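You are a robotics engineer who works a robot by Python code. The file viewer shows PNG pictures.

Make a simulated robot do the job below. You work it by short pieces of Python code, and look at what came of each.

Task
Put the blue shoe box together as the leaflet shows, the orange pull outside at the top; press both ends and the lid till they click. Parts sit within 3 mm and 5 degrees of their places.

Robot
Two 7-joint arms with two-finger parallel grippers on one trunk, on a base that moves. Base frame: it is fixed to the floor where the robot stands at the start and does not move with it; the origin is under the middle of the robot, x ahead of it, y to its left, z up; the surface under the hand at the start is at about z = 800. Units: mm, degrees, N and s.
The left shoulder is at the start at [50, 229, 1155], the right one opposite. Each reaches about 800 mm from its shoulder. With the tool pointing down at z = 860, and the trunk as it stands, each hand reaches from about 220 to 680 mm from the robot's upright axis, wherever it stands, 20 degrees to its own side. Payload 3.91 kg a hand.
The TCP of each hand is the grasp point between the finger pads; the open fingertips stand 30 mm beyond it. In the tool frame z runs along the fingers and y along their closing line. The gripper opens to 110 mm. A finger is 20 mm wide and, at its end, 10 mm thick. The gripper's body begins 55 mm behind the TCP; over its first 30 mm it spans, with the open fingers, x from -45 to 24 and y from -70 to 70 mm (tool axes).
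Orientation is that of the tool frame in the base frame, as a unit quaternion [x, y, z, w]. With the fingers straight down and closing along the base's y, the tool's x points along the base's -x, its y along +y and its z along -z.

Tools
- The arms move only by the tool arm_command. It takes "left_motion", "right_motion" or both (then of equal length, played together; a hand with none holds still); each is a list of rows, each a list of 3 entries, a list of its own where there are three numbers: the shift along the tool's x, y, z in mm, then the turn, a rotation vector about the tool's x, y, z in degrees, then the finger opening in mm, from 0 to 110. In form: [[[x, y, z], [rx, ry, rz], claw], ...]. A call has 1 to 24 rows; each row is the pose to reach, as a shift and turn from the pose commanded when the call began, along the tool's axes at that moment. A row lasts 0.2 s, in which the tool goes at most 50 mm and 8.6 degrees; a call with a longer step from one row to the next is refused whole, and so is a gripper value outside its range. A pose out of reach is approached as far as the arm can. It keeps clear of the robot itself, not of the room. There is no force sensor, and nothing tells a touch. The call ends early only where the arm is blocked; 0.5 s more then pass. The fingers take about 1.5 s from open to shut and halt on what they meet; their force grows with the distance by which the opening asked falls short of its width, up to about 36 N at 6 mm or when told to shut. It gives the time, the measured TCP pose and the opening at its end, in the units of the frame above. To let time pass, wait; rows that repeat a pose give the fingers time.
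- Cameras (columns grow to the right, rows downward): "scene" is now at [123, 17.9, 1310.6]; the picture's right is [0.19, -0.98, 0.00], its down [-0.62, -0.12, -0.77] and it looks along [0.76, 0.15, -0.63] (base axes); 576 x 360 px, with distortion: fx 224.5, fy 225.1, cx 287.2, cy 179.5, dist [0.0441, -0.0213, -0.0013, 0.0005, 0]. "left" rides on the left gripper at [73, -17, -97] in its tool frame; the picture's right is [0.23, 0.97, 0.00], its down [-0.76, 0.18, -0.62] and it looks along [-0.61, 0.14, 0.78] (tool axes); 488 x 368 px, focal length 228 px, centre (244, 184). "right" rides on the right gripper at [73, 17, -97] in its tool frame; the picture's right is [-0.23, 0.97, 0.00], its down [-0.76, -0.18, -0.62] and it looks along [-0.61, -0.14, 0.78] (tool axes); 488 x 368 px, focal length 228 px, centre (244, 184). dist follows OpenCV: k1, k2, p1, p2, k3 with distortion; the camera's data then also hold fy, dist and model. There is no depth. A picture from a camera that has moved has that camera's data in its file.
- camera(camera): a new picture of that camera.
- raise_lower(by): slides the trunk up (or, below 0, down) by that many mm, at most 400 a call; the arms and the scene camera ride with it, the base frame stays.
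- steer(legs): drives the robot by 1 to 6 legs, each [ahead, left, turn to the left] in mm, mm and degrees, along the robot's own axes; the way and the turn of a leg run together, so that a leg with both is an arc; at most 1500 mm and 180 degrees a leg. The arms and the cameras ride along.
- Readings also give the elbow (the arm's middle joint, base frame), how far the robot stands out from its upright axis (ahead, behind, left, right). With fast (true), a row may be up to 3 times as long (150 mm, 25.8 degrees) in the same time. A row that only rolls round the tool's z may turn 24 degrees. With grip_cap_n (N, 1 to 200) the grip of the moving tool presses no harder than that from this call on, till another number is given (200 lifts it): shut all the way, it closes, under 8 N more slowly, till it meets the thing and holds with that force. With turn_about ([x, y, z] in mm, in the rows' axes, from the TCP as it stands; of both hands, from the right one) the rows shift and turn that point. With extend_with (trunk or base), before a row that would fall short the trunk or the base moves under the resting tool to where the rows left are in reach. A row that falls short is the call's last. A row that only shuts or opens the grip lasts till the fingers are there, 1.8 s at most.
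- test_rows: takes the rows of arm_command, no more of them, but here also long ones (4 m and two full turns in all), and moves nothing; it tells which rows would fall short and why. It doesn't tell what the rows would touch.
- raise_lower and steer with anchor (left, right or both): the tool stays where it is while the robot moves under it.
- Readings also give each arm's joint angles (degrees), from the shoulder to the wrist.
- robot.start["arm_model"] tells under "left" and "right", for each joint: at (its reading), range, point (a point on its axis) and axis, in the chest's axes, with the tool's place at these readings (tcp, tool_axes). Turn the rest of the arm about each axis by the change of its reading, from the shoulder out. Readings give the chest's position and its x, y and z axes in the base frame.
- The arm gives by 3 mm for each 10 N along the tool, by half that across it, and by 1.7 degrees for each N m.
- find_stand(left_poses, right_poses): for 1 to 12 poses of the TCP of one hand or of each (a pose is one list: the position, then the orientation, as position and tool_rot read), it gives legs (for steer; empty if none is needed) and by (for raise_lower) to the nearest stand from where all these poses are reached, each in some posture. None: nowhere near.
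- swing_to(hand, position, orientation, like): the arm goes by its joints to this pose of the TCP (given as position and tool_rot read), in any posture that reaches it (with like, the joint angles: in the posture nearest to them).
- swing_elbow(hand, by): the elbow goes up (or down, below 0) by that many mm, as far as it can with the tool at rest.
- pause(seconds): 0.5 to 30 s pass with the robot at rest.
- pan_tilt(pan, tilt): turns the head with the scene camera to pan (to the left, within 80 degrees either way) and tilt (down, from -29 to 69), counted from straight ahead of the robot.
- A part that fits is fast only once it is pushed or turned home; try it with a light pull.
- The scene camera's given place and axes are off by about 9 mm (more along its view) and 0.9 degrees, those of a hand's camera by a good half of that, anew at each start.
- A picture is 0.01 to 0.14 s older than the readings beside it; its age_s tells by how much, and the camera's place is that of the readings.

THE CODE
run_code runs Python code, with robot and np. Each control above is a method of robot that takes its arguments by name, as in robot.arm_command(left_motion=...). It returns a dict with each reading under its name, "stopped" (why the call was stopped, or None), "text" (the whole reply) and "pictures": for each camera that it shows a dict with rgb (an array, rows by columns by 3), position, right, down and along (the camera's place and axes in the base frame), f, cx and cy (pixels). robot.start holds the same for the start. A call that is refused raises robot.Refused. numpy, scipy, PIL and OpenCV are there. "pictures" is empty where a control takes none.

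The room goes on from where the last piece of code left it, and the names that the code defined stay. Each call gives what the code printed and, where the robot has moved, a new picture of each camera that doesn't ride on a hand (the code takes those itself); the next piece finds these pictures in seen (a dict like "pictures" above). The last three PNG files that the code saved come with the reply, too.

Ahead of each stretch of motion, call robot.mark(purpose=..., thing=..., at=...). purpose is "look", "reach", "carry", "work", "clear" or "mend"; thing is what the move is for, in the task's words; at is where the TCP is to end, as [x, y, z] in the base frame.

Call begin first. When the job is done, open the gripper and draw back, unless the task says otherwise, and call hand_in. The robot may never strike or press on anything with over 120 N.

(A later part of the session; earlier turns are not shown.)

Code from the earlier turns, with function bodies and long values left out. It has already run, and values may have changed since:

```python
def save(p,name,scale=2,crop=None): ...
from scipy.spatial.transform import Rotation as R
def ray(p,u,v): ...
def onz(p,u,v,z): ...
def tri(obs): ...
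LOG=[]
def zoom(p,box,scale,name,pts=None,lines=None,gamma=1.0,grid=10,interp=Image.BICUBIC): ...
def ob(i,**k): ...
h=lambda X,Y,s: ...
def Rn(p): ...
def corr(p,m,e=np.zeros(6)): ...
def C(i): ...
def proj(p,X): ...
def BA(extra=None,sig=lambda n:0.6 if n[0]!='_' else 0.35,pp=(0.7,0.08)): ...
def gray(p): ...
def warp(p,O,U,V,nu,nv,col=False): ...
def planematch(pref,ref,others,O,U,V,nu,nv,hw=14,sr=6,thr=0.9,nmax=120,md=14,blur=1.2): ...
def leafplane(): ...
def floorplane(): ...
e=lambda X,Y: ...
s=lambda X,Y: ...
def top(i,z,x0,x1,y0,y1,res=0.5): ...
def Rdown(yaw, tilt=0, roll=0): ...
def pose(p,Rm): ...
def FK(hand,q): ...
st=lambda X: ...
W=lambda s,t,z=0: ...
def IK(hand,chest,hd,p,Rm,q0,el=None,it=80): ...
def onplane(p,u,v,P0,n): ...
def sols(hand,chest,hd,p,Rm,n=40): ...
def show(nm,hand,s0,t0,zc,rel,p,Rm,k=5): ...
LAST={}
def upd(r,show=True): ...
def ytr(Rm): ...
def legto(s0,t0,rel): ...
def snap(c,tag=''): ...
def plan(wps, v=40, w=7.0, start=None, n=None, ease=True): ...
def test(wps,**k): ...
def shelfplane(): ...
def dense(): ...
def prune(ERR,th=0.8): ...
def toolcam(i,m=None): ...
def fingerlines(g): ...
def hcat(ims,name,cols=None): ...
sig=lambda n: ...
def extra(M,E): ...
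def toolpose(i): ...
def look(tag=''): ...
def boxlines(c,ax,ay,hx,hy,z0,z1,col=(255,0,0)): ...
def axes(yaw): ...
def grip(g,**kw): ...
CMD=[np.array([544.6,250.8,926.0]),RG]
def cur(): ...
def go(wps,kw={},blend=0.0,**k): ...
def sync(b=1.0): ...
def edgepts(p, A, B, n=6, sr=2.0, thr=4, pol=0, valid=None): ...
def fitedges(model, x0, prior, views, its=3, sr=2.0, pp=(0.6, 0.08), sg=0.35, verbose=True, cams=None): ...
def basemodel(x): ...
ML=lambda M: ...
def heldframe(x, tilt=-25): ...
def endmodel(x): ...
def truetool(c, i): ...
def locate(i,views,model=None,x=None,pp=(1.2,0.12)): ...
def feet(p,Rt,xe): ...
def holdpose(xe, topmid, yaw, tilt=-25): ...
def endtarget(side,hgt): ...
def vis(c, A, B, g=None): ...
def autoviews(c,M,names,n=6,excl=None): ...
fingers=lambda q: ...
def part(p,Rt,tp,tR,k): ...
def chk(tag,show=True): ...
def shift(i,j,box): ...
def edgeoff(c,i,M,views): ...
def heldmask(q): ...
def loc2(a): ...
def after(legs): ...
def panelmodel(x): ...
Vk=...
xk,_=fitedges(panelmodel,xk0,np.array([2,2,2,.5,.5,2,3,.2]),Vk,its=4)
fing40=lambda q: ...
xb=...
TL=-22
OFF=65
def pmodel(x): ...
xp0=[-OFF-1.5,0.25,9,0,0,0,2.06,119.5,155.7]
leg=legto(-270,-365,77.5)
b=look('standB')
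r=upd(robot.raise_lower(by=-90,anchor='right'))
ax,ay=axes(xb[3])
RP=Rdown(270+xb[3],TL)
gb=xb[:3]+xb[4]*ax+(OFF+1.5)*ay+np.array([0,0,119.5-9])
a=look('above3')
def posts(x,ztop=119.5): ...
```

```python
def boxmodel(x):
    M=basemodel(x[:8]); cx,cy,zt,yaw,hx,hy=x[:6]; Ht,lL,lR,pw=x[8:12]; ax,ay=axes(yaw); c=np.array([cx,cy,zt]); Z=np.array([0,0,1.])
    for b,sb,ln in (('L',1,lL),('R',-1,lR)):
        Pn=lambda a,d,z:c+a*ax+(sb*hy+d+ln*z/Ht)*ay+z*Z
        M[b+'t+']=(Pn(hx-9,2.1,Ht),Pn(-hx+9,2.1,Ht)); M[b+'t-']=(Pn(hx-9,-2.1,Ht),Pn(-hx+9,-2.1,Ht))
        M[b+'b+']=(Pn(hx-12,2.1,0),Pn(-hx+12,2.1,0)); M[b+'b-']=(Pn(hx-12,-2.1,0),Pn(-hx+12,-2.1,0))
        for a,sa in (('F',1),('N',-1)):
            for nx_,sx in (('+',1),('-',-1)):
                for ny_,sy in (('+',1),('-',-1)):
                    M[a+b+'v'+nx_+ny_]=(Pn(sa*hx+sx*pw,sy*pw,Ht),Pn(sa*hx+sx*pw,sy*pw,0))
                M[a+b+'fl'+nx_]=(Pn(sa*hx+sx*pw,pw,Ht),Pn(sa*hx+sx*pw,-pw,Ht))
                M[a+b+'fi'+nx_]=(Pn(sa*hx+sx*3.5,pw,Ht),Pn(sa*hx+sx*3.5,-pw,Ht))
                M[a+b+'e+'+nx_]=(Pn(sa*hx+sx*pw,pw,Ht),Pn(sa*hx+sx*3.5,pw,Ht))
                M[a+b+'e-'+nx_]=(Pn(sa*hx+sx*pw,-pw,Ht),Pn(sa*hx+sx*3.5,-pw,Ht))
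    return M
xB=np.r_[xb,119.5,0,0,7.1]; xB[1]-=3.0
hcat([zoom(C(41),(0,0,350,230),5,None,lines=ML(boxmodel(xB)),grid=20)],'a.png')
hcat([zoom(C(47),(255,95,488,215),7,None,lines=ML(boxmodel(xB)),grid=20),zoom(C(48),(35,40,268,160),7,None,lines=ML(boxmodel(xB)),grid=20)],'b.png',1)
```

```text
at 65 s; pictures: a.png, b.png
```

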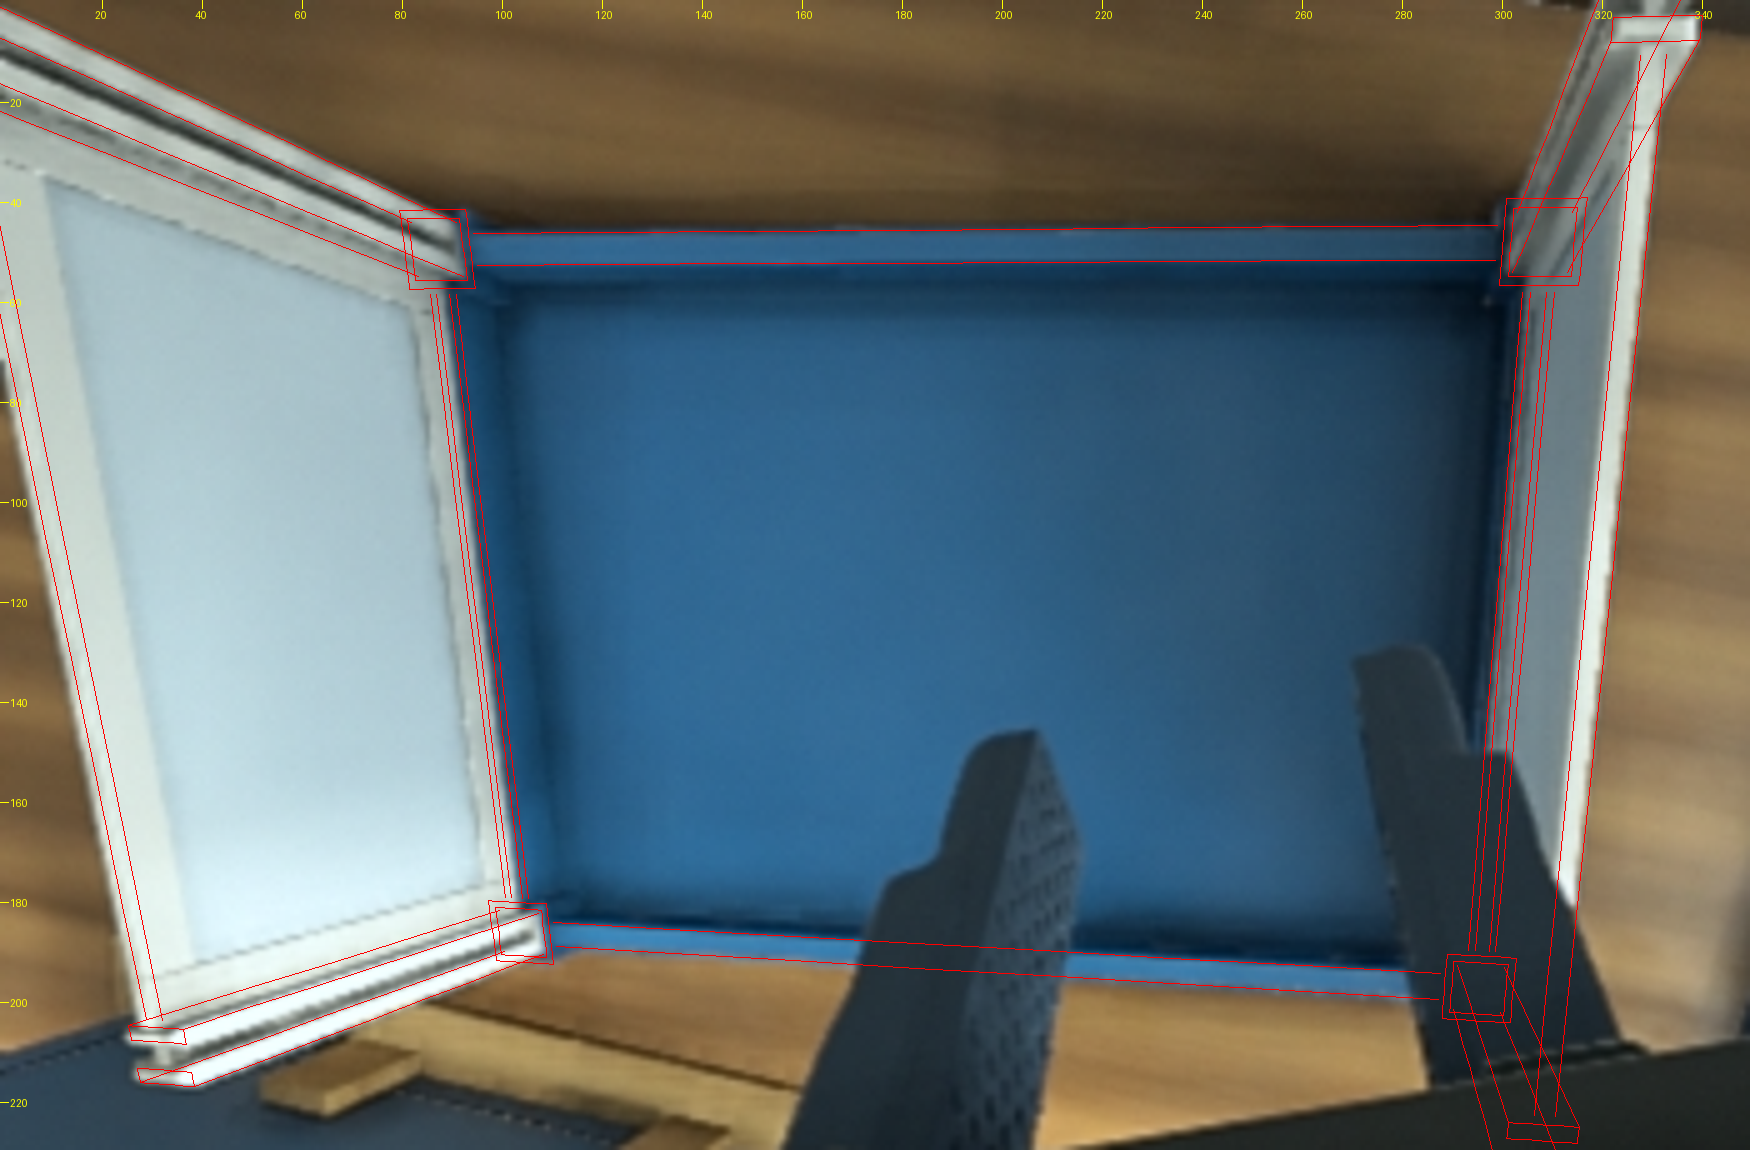

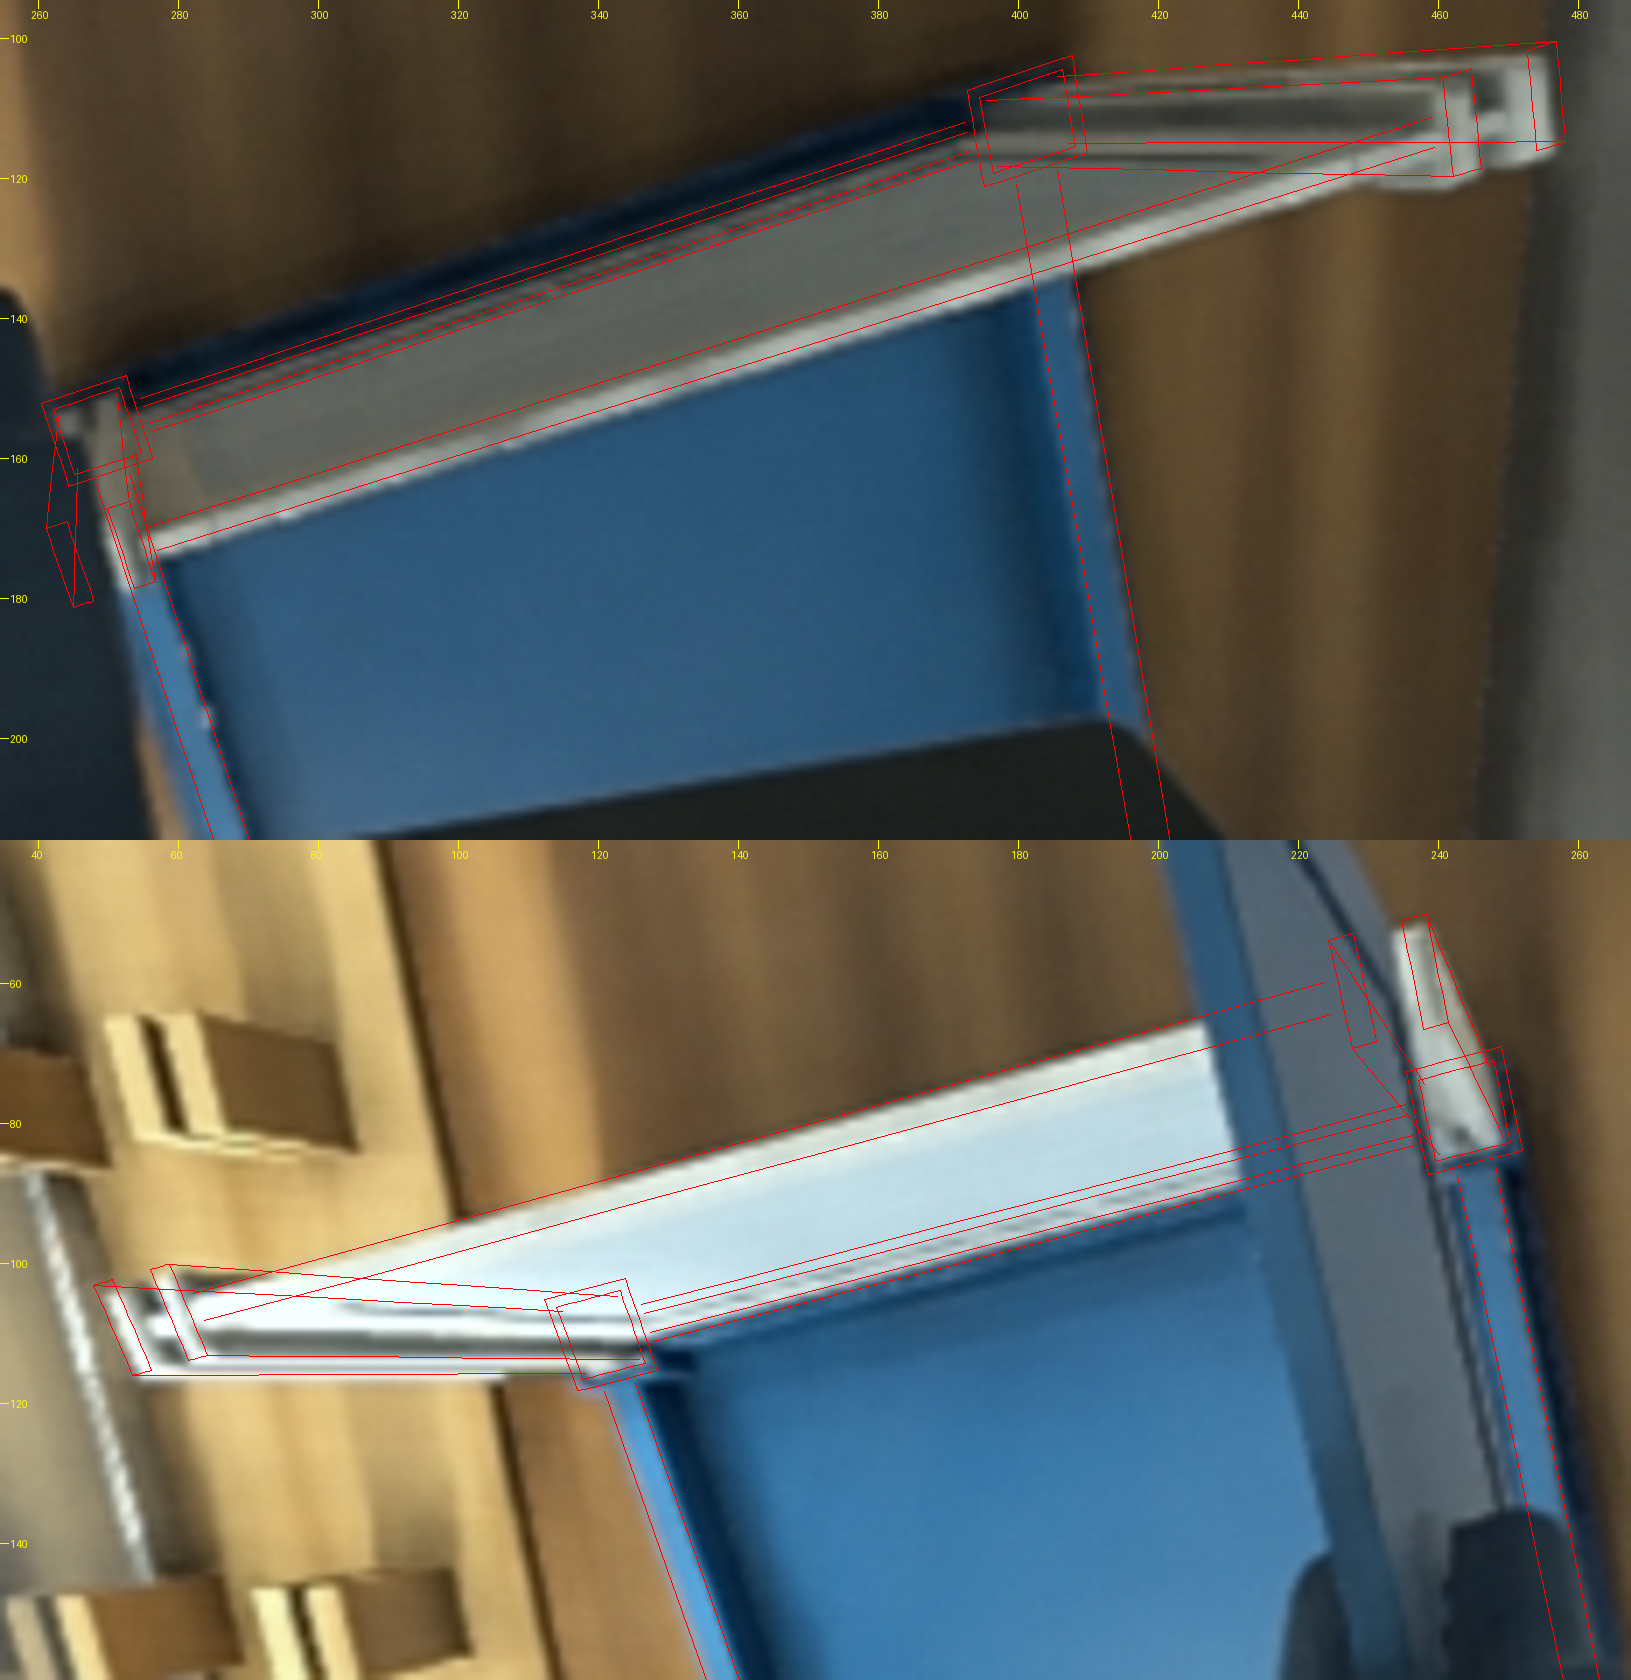

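```python
xB[1]-=0.7; xB[8]=118.5
VB={41:[('Fo',.02,.98,6),('Fi',.02,.98,6),('No',.02,.3,2),('Ni',.02,.3,2),('No',.65,.9,2),('Ni',.65,.9,2),('Lt+',.35,.95,4),('Lb-',.05,.95,4),('Rt-',.1,.7,5),('Rt+',.2,.65,3),('NLv--',.1,.9,3),('FLv++',.45,.9,2),('FRv--',.02,.25,1)],
    47:[('Lt-',.15,.95,6),('Lt+',.3,.95,4),('Lb+',.05,.95,4),('Fo',.15,.42,3),('Fi',.15,.42,3),('Ni',.1,.35,2),('No',.1,.25,1),('FLv++',.1,.9,3),('FLfl+',.2,.8,1)],
    48:[('Lt+',.13,.85,6),('Lb-',.2,.95,4),('Fo',.02,.2,3),('Fi',.02,.12,2),('No',.05,.7,5),('Ni',.05,.7,5),('NLv--',.1,.8,3),('NLfl-',.2,.8,1),('FLv++',.05,.8,2),('FLe++',0,1,1)]}
xB,cs=fitedges(boxmodel,xB,np.array([2,2,.4,.5,.1,.1,.05,.1,1.5,.7,.7,.2]),VB,its=5)
xb=xB[:8].copy()
p,Rt=truetool(cs[48],48); print(p,ytr(Rt))
# seam distance from the panel's end
def ontop(c,u,v): return onz(c,u,v,xk[2])
hcat([zoom(LOG[42],(205,25,245,85),14,None,grid=5,gamma=.7),zoom(LOG[44],(180,0,220,60),14,None,grid=5,gamma=.7),zoom(LOG[48],(180,0,220,60),14,None,grid=5,gamma=.7)],'a.png')
print(shift(44,48,(192,2,202,16)),shift(44,48,(222,44,236,76)))
```

```text
x [910.42, 55.94, 820.5, 0.88, 103.06, 158.25, 4.16, 10.4, 119.69, -0.32, -0.08, 7.13] 
sd [0.46, 0.48, 0.33, 0.06, 0.08, 0.1, 0.04, 0.1, 0.31, 0.21, 0.4, 0.11]
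 pic 41 [-0.03, -0.68, -0.43, -0.13, 0.01, 0.01] {'Fo': (6, 0.18), 'Fi': (6, -0.1), 'No': (4, -0.01), 'Ni': (4, -0.24), 'Lt+': (4, 0.08), 'Lb-': (4, 0.09), 'Rt-': (5, 0.08), 'Rt+': (3, -0.09), 'NLv--': (3, 0.09), 'FLv++': (1, -0.2), 'FRv--': (1, -0.18)}
 pic 47 [0.24, 0.68, 0.35, 0.01, -0.03, 0.01] {'Lt-': (6, -0.03), 'Lt+': (4, -0.13), 'Lb+': (4, 0.06), 'Fo': (3, -0.06), 'Fi': (3, 0.13), 'Ni': (2, -0.16), 'No': (1, -0.07), 'FLv++': (3, 0.12), 'FLfl+': (1, 0.8)}
 pic 48 [-0.19, -0.02, 0.24, 0.04, 0.03, 0.02] {'Lt+': (6, 0.12), 'Lb-': (4, -0.04), 'Fo': (3, -0.3), 'Fi': (2, 0.16), 'No': (5, 0.05), 'Ni': (5, -0.02), 'NLv--': (3, 0.24), 'NLfl-': (1, -0.55), 'FLv++': (2, 0.16), 'FLe++': (1, -0.4)}
[1013.3  127.7 1068.5] [270.9 -21.9  -0.1]
None (0.79, [-3.2699999809265137, -5.320000171661377])
at 65 s; pictures: a.png
```

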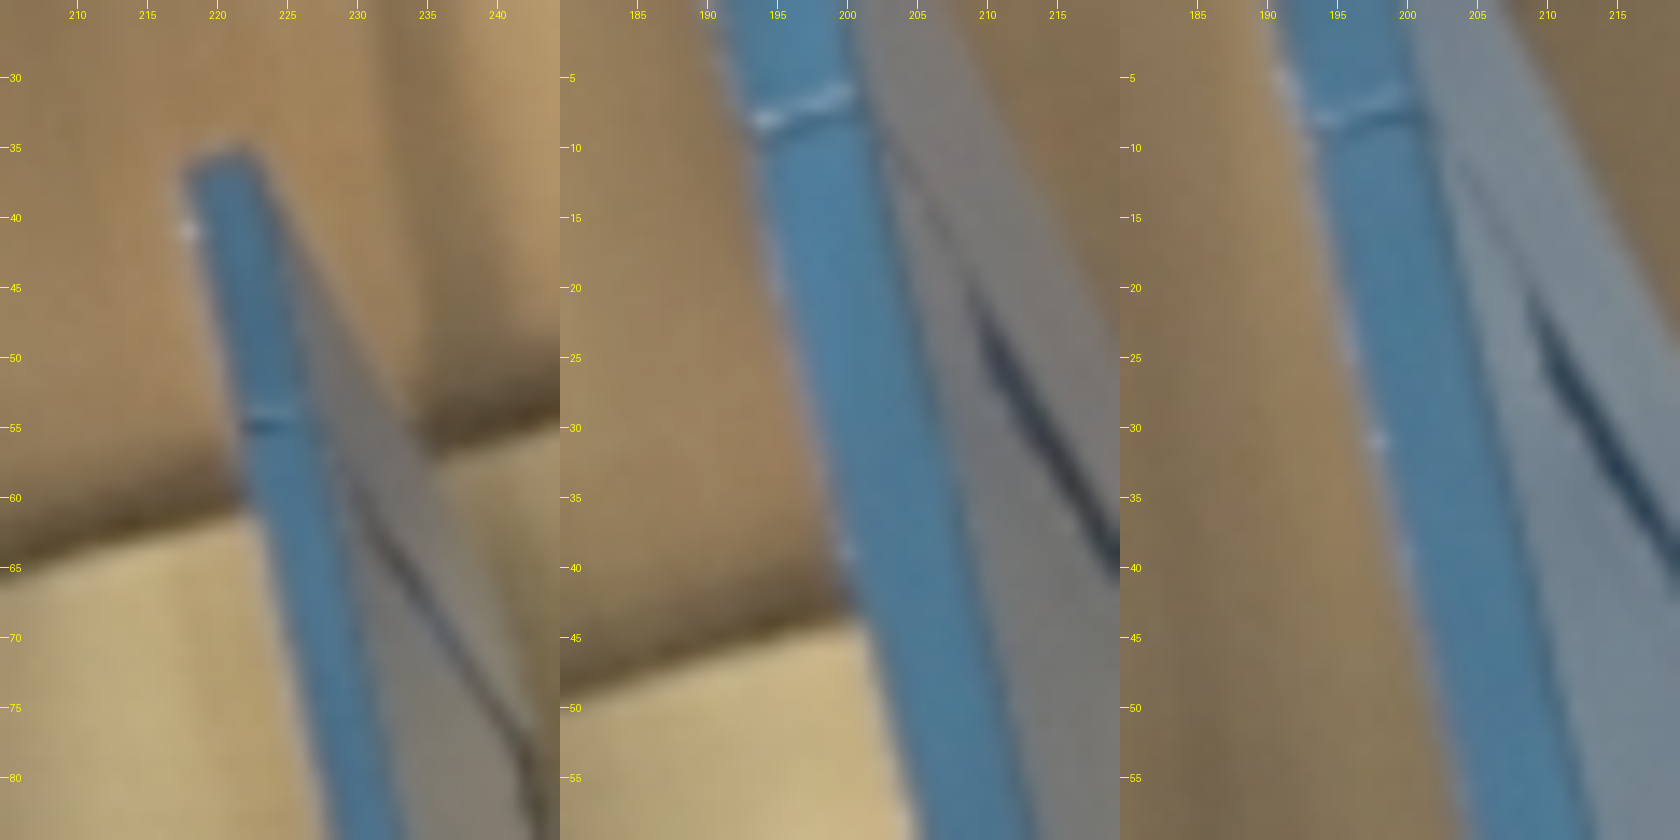

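```python
print('seam from end',np.linalg.norm(ontop(C(42),220.1,35.7)-ontop(C(42),223.8,54.5)))
_pm=panelmodel
def panelmodel2(x):
    M=_pm(x[:8]); M['eL']=(M['tn'][0],M['tf'][0]); M['eR']=(M['tn'][1],M['tf'][1]); return M
Vk2=dict(Vk); Vk2[42]=[('tn',.02,.5,6),('tf',.06,.5,5),('eL',.25,.75,1),('eL',.3,.7,1),('Lf',.05,.6,2),('bf',.1,.3,2)]
Vk2[43]=[('tn',.05,.22,4),('Lf',.6,.95,1),('bf',.1,.28,2)]
Vk2[41]=[('tn',.05,.22,2),('bf',.1,.2,1)]
xk2,csk=fitedges(panelmodel2,xk-[0,.5,0,0,0,.5,0,0],np.array([2,2,2,.5,.5,2,3,.1]),Vk2,its=4,sr=2.5)
tc=toolcam(44); 
for dz in (8,9,10):
    o,F=heldframe([0,0,dz,0,0,0],TL); X=onplane(tc,197,7.9,o,F[:,2]); print(dz,F.T@(X-o))
pg,Rg=truetool(csk[43],43); ax,ay=axes(xk2[3]); print('grip',pg,ytr(Rg),'da',(xk2[:3]-pg)@ay,'dz',xk2[2]-pg[2])
hcat([zoom(csk[8],(265,85,295,125),16,None,lines=ML(panelmodel2(xk2)),grid=5),zoom(csk[12],(0,35,40,75),16,None,lines=ML(panelmodel2(xk2)),grid=5),zoom(csk[42],(205,25,245,65),16,None,lines=ML(panelmodel2(xk2)),grid=5)],'a.png')
```

```text
seam from end 11.786526123615298
x [735.08, 221.79, 926.12, -9.03, 0.22, 155.48, 118.37, 2.01] 
sd [0.33, 0.42, 0.6, 0.06, 0.12, 0.34, 0.76, 0.05]
 pic 8 [-0.25, 0.06, 0.01, 0.01, 0.02, 0.03] {'tf': (6, -0.03), 'bn': (4, 0.09), 'Ln': (2, -0.12), 'Rf': (2, 0.06)}
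 pic 12 [-0.36, -0.01, -0.24, 0.01, 0.06, -0.02] {'tf': (2, -0.16), 'bn': (4, 0.03), 'Lf': (2, 0.04), 'Rn': (2, -0.01)}
 pic 13 [0.23, -0.15, -0.0, -0.02, -0.03, 0.01] {'Lf': (2, 0.07), 'Rn': (2, -0.1)}
 pic 14 [-0.01, -0.08, 0.01, -0.01, 0.01, -0.01] {'tf': (2, -0.08), 'tn': (4, 0.06), 'bn': (4, -0.02), 'Ln': (1, 0.05)}
 pic 31 [0.09, -0.01, 0.03, -0.0, -0.01, 0.01] {'tf': (2, -0.11), 'tn': (5, 0.05), 'bn': (3, 0.1)}
 pic 7 [0.01, -0.5, 0.02, -0.06, -0.0, -0.05] {'Lf': (2, 0.25), 'tf': (2, 0.01)}
 pic 42 [-0.08, 0.64, 0.38, 0.03, -0.03, -0.01] {'tn': (6, -0.26), 'tf': (5, 0.16), 'eL': (2, 0.06), 'Lf': (2, -0.28), 'bf': (2, 1.62)}
 pic 43 [0.23, 0.07, -0.17, 0.01, 0.04, -0.02] {'tn': (4, 0.06), 'Lf': (1, 0.1), 'bf': (2, -0.63)}
 pic 41 [0.19, -0.03, -0.12, -0.02, -0.03, -0.02] {'bf': (1, 0.15)}
8 [80. -0.  0.]
9 [79.6  0.2 -0. ]
10 [79.2  0.3 -0. ]
grip [745.1 285.2 916.5] [260.9 -22.    0.1] da -64.17668386643354 dz 9.665042543159984
at 65 s; pictures: a.png
```

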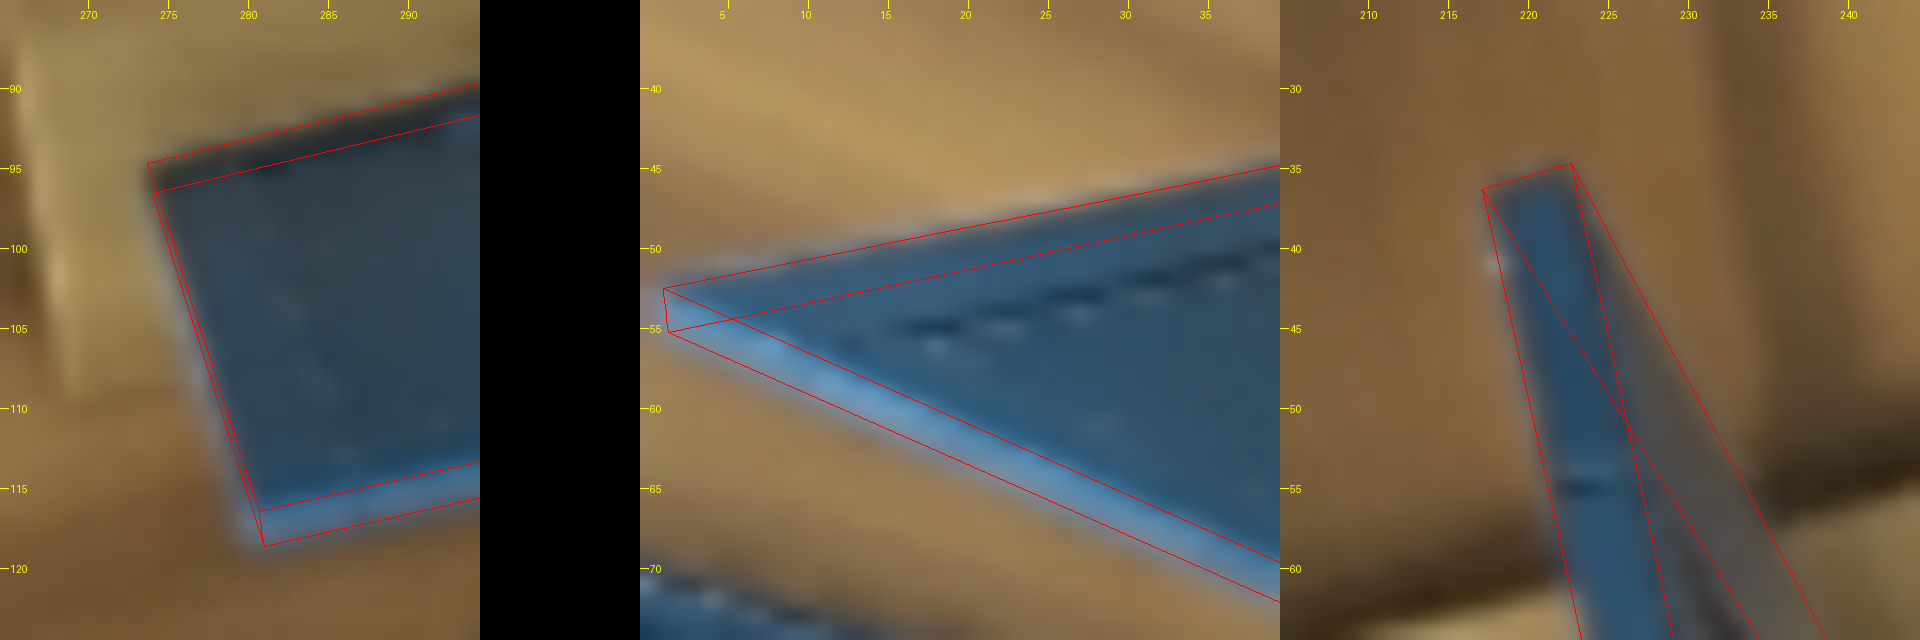

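```python
xp,_=fitedges(pmodel,[-64.3,0.25,9.5,0,0,0,2.05,119,155.6],np.array([.2,.3,.3,.2,.05,.15,.05,.5,.01]),{48:[('topm',.2,.42,2),('topm',.7,.85,1),('topp',.2,.8,4),('bot',0.01,.1,2),('v',.4,.95,3)]},cams={48:toolcam(48)},pp=(1e-3,1e-4))
SIDE=[1]
def corners(p,Rt,show=True):
    o,F=heldframe(xp,TL); ax,ay=axes(xB[3]); out=[]
    for s_,ln in ((1,xB[9]),(-1,xB[10])):
        X=p+Rt.apply(o+F@np.array([s_*xp[8],0,-xp[7]]))-xB[:3]
        out.append([X@ax-SIDE[0]*xB[4],X@ay-s_*xp[8]-(xB[9]+xB[10])/2,X[2]-xB[8]])
    if show: print('corners off (across, along, above post top) A,B',np.round(out,2).tolist(),'lean',np.degrees(Rt.apply(F[:,2])@ax).round(2))
    return np.array(out)
def ptarget(hA,pitch=0,along=0,across=0):
    ax,ay=axes(xB[3]); mid=xB[:3]+(SIDE[0]*xB[4]+across)*ax+((xB[9]+xB[10])/2+along)*ay+np.array([0,0,xB[8]+hA+xp[7]])
    tp,tR=holdpose(xp,mid,270+xB[3],TL); A=mid+xp[8]*ay-np.array([0,0,xp[7]]); Q=R.from_rotvec(-np.radians(pitch)*ax)
    return A+Q.apply(tp-A),Q*tR
corners(p,Rt)
tp,tR=ptarget(4,1.2,-1.0); corners(tp,tR)
CMD[:]=[p,Rt]
go([(tp,tR,0)],v=10); a=look('above3b')
def pmask(q):
    u,v=q.T; return fingers(q)|((u>185+v*0.225)&(u<np.where(v<55,209+v*.52,237.5+(v-55)*.21))&(v<140))
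def locB(a,extra=[],names=['Lt+','Lb-','Fo','No','Ni','NLv--']):
    vw=autoviews(C(a),boxmodel(xB),names,6,pmask)+extra
    p,Rt,c=locate(a,vw,boxmodel,xB,pp=(1.0,.12)); corners(p,Rt); return p,Rt,c
def showB(a,c):
    zoom(c,(0,0,330,260),5,'a.png',lines=ML(boxmodel(xB)),grid=20)
    hcat([zoom(c,(215,30,265,100),12,None,lines=ML(boxmodel(xB)),grid=5),zoom(toolcam(a),(215,30,265,100),12,None,lines=ML(pmodel(xp)),grid=5),zoom(c,(215,30,265,100),12,None,grid=5,gamma=1.3)],'b.png')
p,Rt,c=locB(a); showB(a,c)
```

```text
x [-64.31, 0.34, 9.44, -0.15, 0.0, -0.04, 2.02, 118.98, 155.6] 
sd [0.19, 0.2, 0.29, 0.1, 0.05, 0.09, 0.04, 0.5, 0.01]
 pic 48 [0.0, -0.0, -0.0, -0.0, 0.0, 0.0] {'topm': (3, -0.28), 'topp': (4, 0.03), 'bot': (2, 0.12), 'v': (3, 0.02)}
corners off (across, along, above post top) A,B [[1.1, 5.89, 18.63], [1.03, 5.89, 19.01]] lean 0.04
corners off (across, along, above post top) A,B [[-0.0, -1.0, 4.0], [0.0, -0.93, 10.52]] lean 0.0
stopped None t 65.5 | R [1011.9, 122.1, 1058.5] ypr [270.89, -20.94, 0.08] gap 3.3 q [71.8, 100.8, -66.7, 41.0, -71.1, 92.6, -79.7] elbow(s,t,z) [ 258.1 -467.9 1204.4] base [208.3, 206.4, 68.8] chest z 1184.6
   rows 3 off [-0.3 -0.8  2.9] [0.13, 0.23, 0.08]
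   pic 49 cam-derived tcp [1011.4  122.8 1058.8] [270.81, -20.97, 0.03]
x [910.42, 55.94, 820.5, 0.88, 103.06, 158.25, 4.16, 10.4, 119.69, -0.32, -0.08, 7.13] 
sd [0.0, 0.0, 0.0, 0.0, 0.0, 0.0, 0.0, 0.0, 0.0, 0.0, 0.0, 0.0]
 pic 49 [-0.19, 0.2, -1.48, 0.01, -0.06, 0.05] {'Lt+': (6, 0.01), 'Lb-': (5, -0.01), 'Fo': (3, -0.21), 'No': (6, 0.09), 'Ni': (6, -0.01), 'NLv--': (4, -0.25)}
tool [1011.4  123.  1057.3] [270.88, -20.98, -0.04]
corners off (across, along, above post top) A,B [[-1.08, -0.55, 5.97], [-0.93, -0.5, 11.52]] lean 0.12
at 66 s; pictures: scene, a.png, b.png
```

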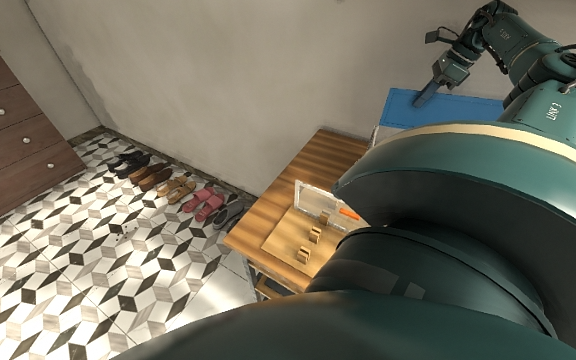

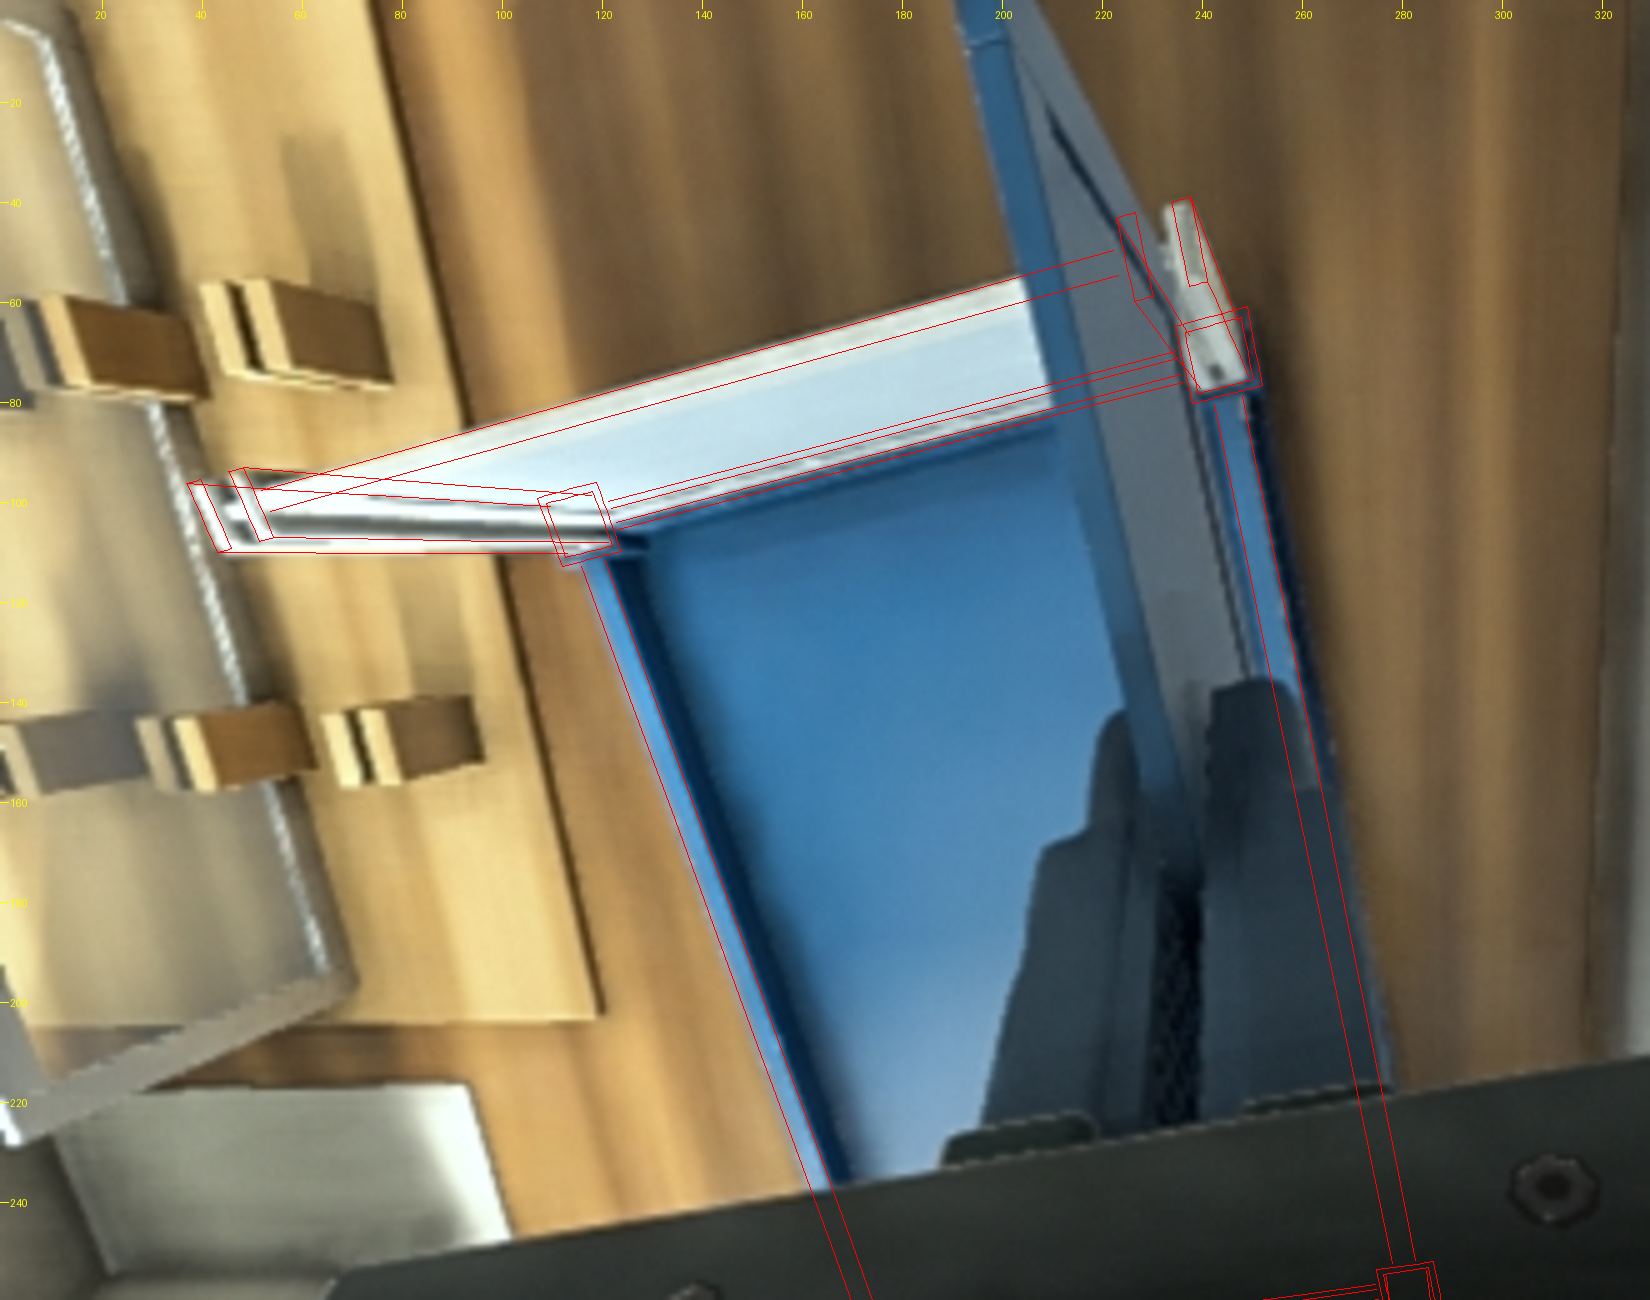

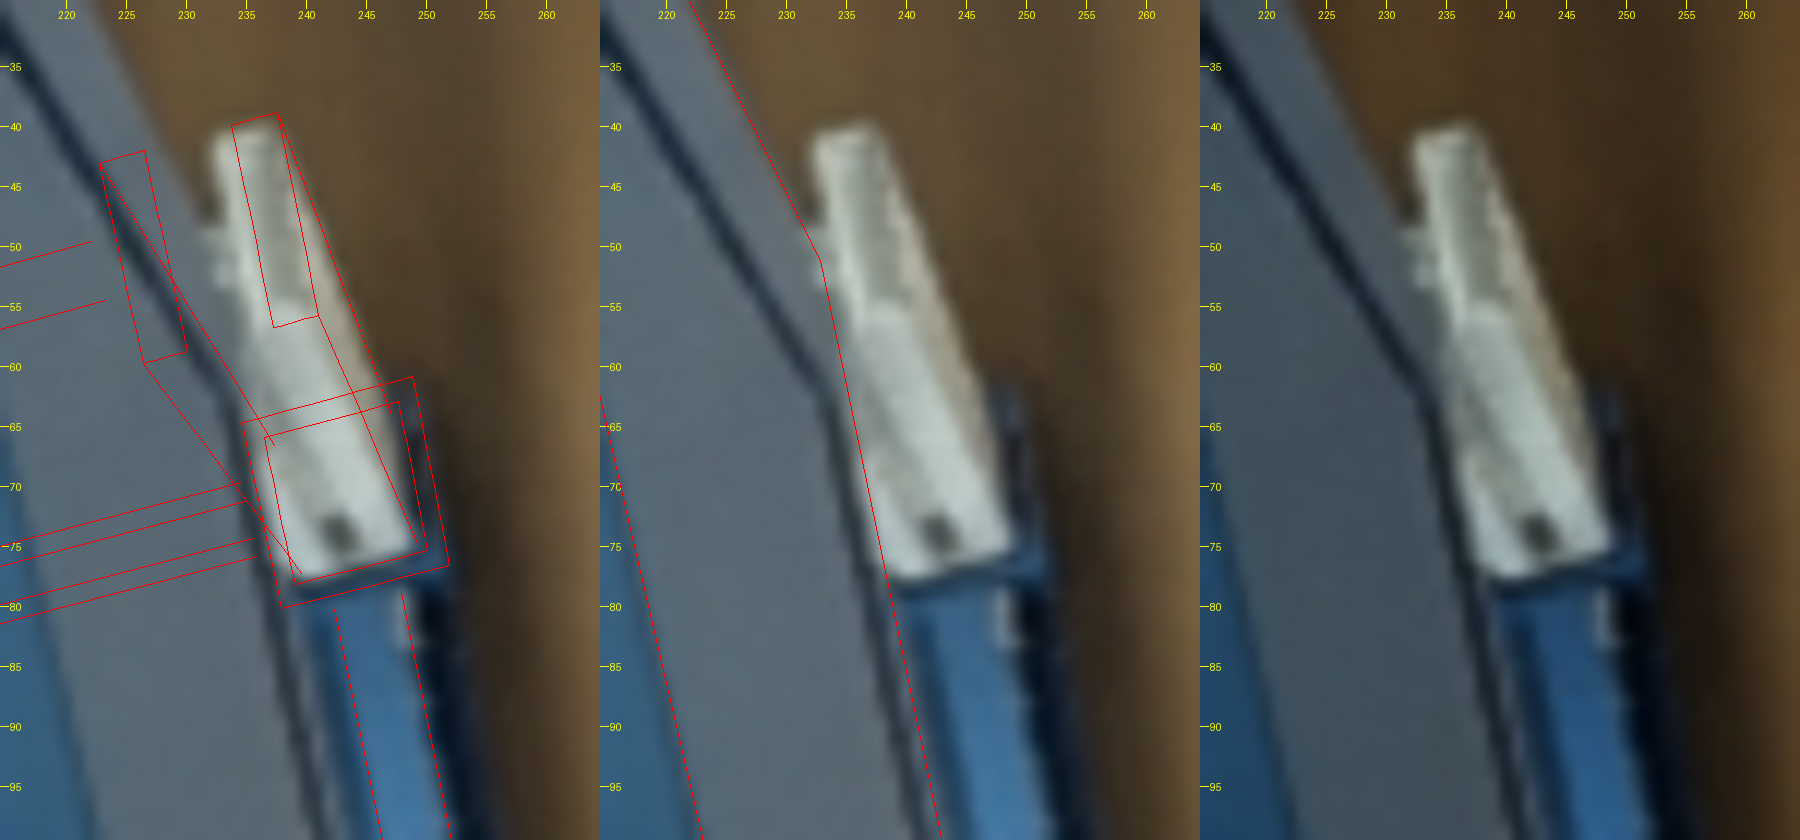

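```python
CMD[:]=[p,Rt]; ax,ay=axes(xB[3])
go([(p+0.7*ax-0.2*ay+[0,0,-3],Rt,0),(p+0.7*ax-0.2*ay+[0,0,-8],Rt,0)],v=4); a=look('in3a')
p,Rt,c=locB(a); showB(a,c)
```

```text
stopped None t 66.6 | R [1012.9, 121.9, 1050.3] ypr [270.82, -20.87, 0.01] gap 3.3 q [71.8, 100.8, -69.1, 40.9, -69.4, 91.2, -80.3] elbow(s,t,z) [ 259.3 -469.7 1201.8] base [208.4, 206.4, 68.8] chest z 1184.6
   rows 4 off [ 0.8 -0.9  1. ] [-0.11, 0.04, -0.04]
   pic 50 cam-derived tcp [1012.1  122.4 1049.9] [270.86, -21.0, 0.03]
x [910.42, 55.94, 820.5, 0.88, 103.06, 158.25, 4.16, 10.4, 119.69, -0.32, -0.08, 7.13] 
sd [0.0, 0.0, 0.0, 0.0, 0.0, 0.0, 0.0, 0.0, 0.0, 0.0, 0.0, 0.0]
 pic 50 [0.02, -0.06, -0.89, -0.02, -0.06, 0.01] {'Lt+': (6, -0.01), 'Lb-': (6, -0.02), 'Fo': (3, -0.08), 'No': (6, 0.12), 'Ni': (6, -0.01), 'NLv--': (5, -0.02)}
tool [1012.2  122.3 1049. ] [270.89, -20.98, -0.03]
corners off (across, along, above post top) A,B [[-0.31, -1.33, -2.34], [-0.09, -1.28, 3.2]] lean 0.12
at 67 s; pictures: scene, a.png, b.png
```

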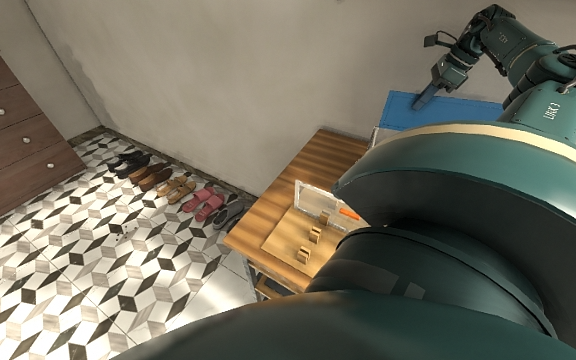

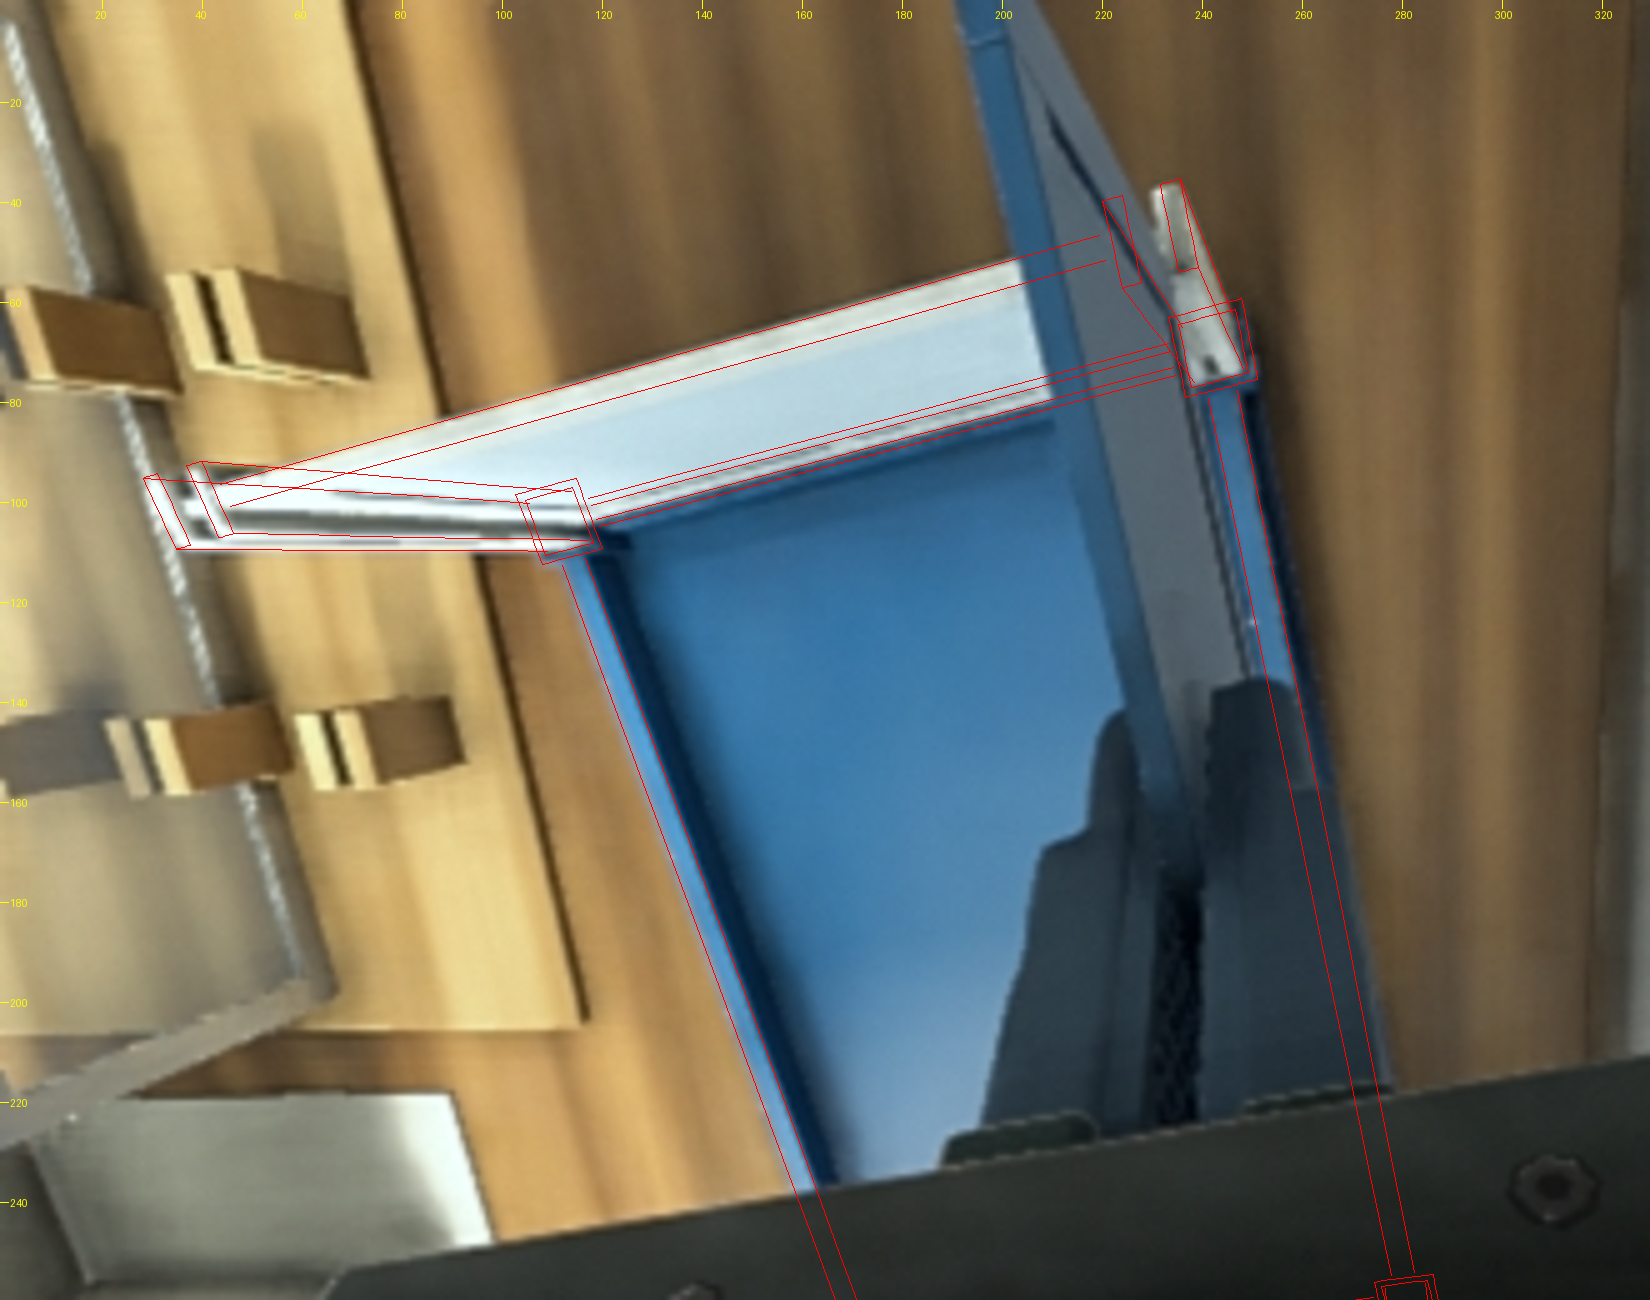

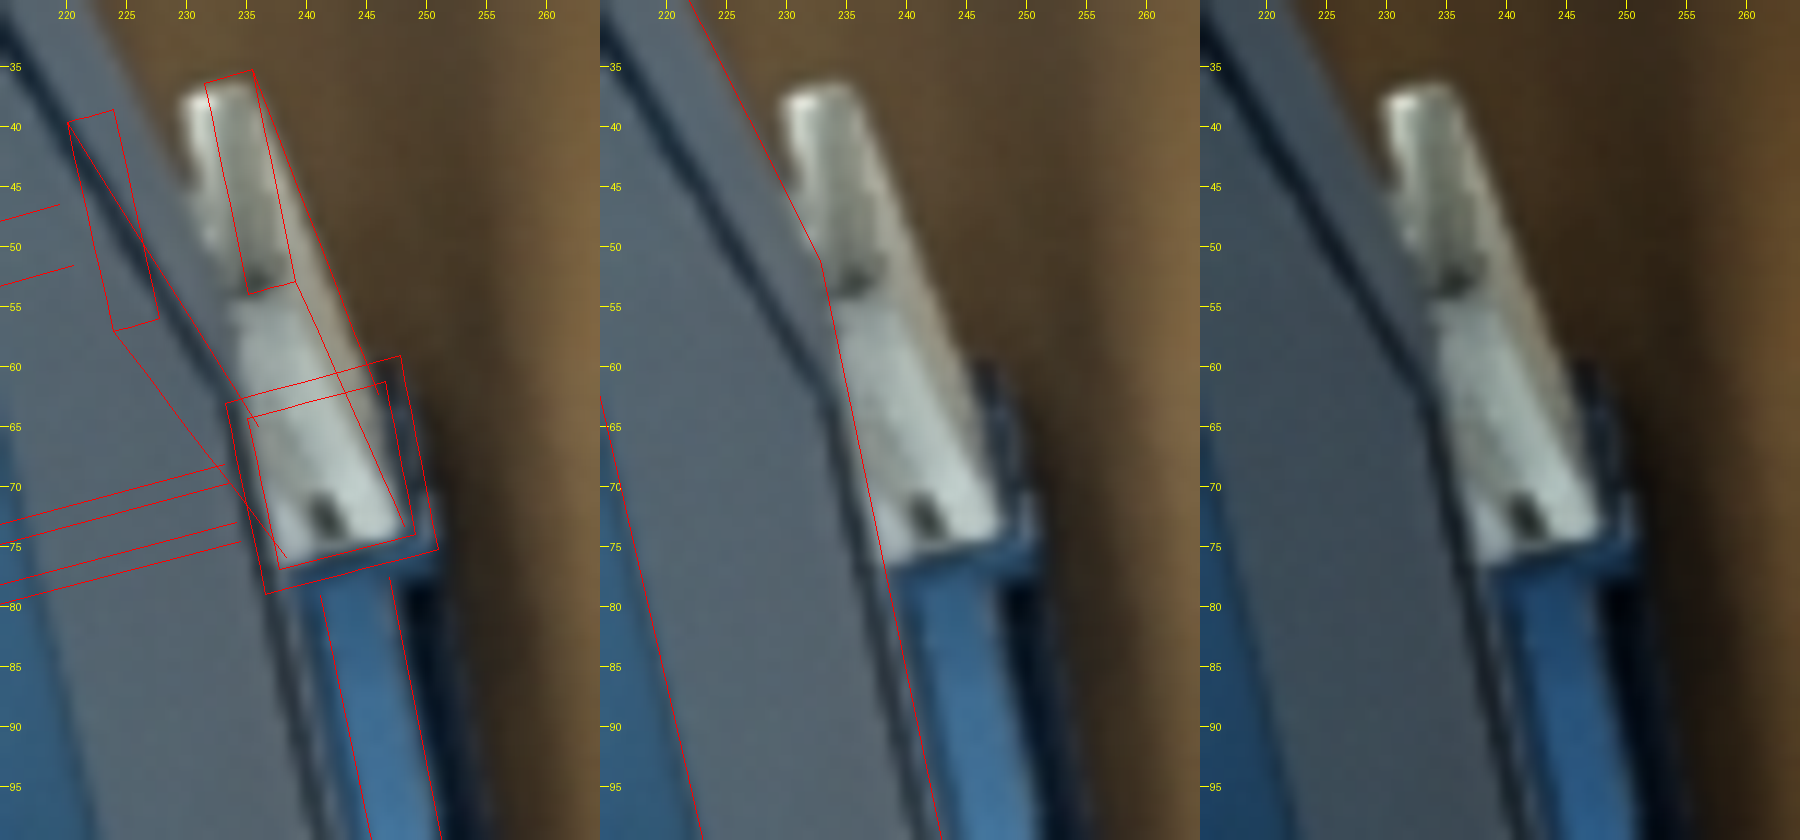

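```python
CMD[:]=[p,Rt]
q=p+1.7*ay+0.1*ax
rows=[plan([(q+[0,0,-d],Rt,0)],n=1)[0] for d in (0,0.5,2.5,5,7.5,10)]
upd(robot.arm_command(right_motion=rows)); CMD[:]=[q+[0,0,-10],Rt]; print(CMD[0])
a=look('in3b'); p,Rt,c=locB(a); showB(a,c)
hcat([zoom(LOG[i],(180,0,245,75),8,None,grid=5,gamma=.7) for i in (48,50,a)],'c.png')
```

```text
stopped None t 68.2 | R [1012.8, 123.3, 1038.9] ypr [270.74, -20.86, 0.03] gap 3.3 q [71.8, 101.0, -72.1, 41.5, -67.1, 89.2, -80.5] elbow(s,t,z) [ 253.8 -468.4 1202.3] base [208.4, 206.4, 68.8] chest z 1184.6
[1012.3  124.  1039. ]
   pic 51 cam-derived tcp [1012.5  123.5 1041.2] [270.58, -20.88, 0.13]
x [910.42, 55.94, 820.5, 0.88, 103.06, 158.25, 4.16, 10.4, 119.69, -0.32, -0.08, 7.13] 
sd [0.0, 0.0, 0.0, 0.0, 0.0, 0.0, 0.0, 0.0, 0.0, 0.0, 0.0, 0.0]
 pic 51 [-0.42, 0.04, -1.91, 0.05, -0.07, 0.03] {'Lt+': (6, 0.07), 'Lb-': (6, 0.08), 'Fo': (3, -0.16), 'No': (6, 0.03), 'Ni': (6, 0.0), 'NLv--': (5, 0.26)}
tool [1012.3  123.6 1039.2] [270.64, -20.93, 0.06]
corners off (across, along, above post top) A,B [[-0.04, -0.06, -12.18], [-1.01, -0.01, -6.36]] lean 0.21
at 68 s; pictures: scene, a.png, b.png, c.png
```

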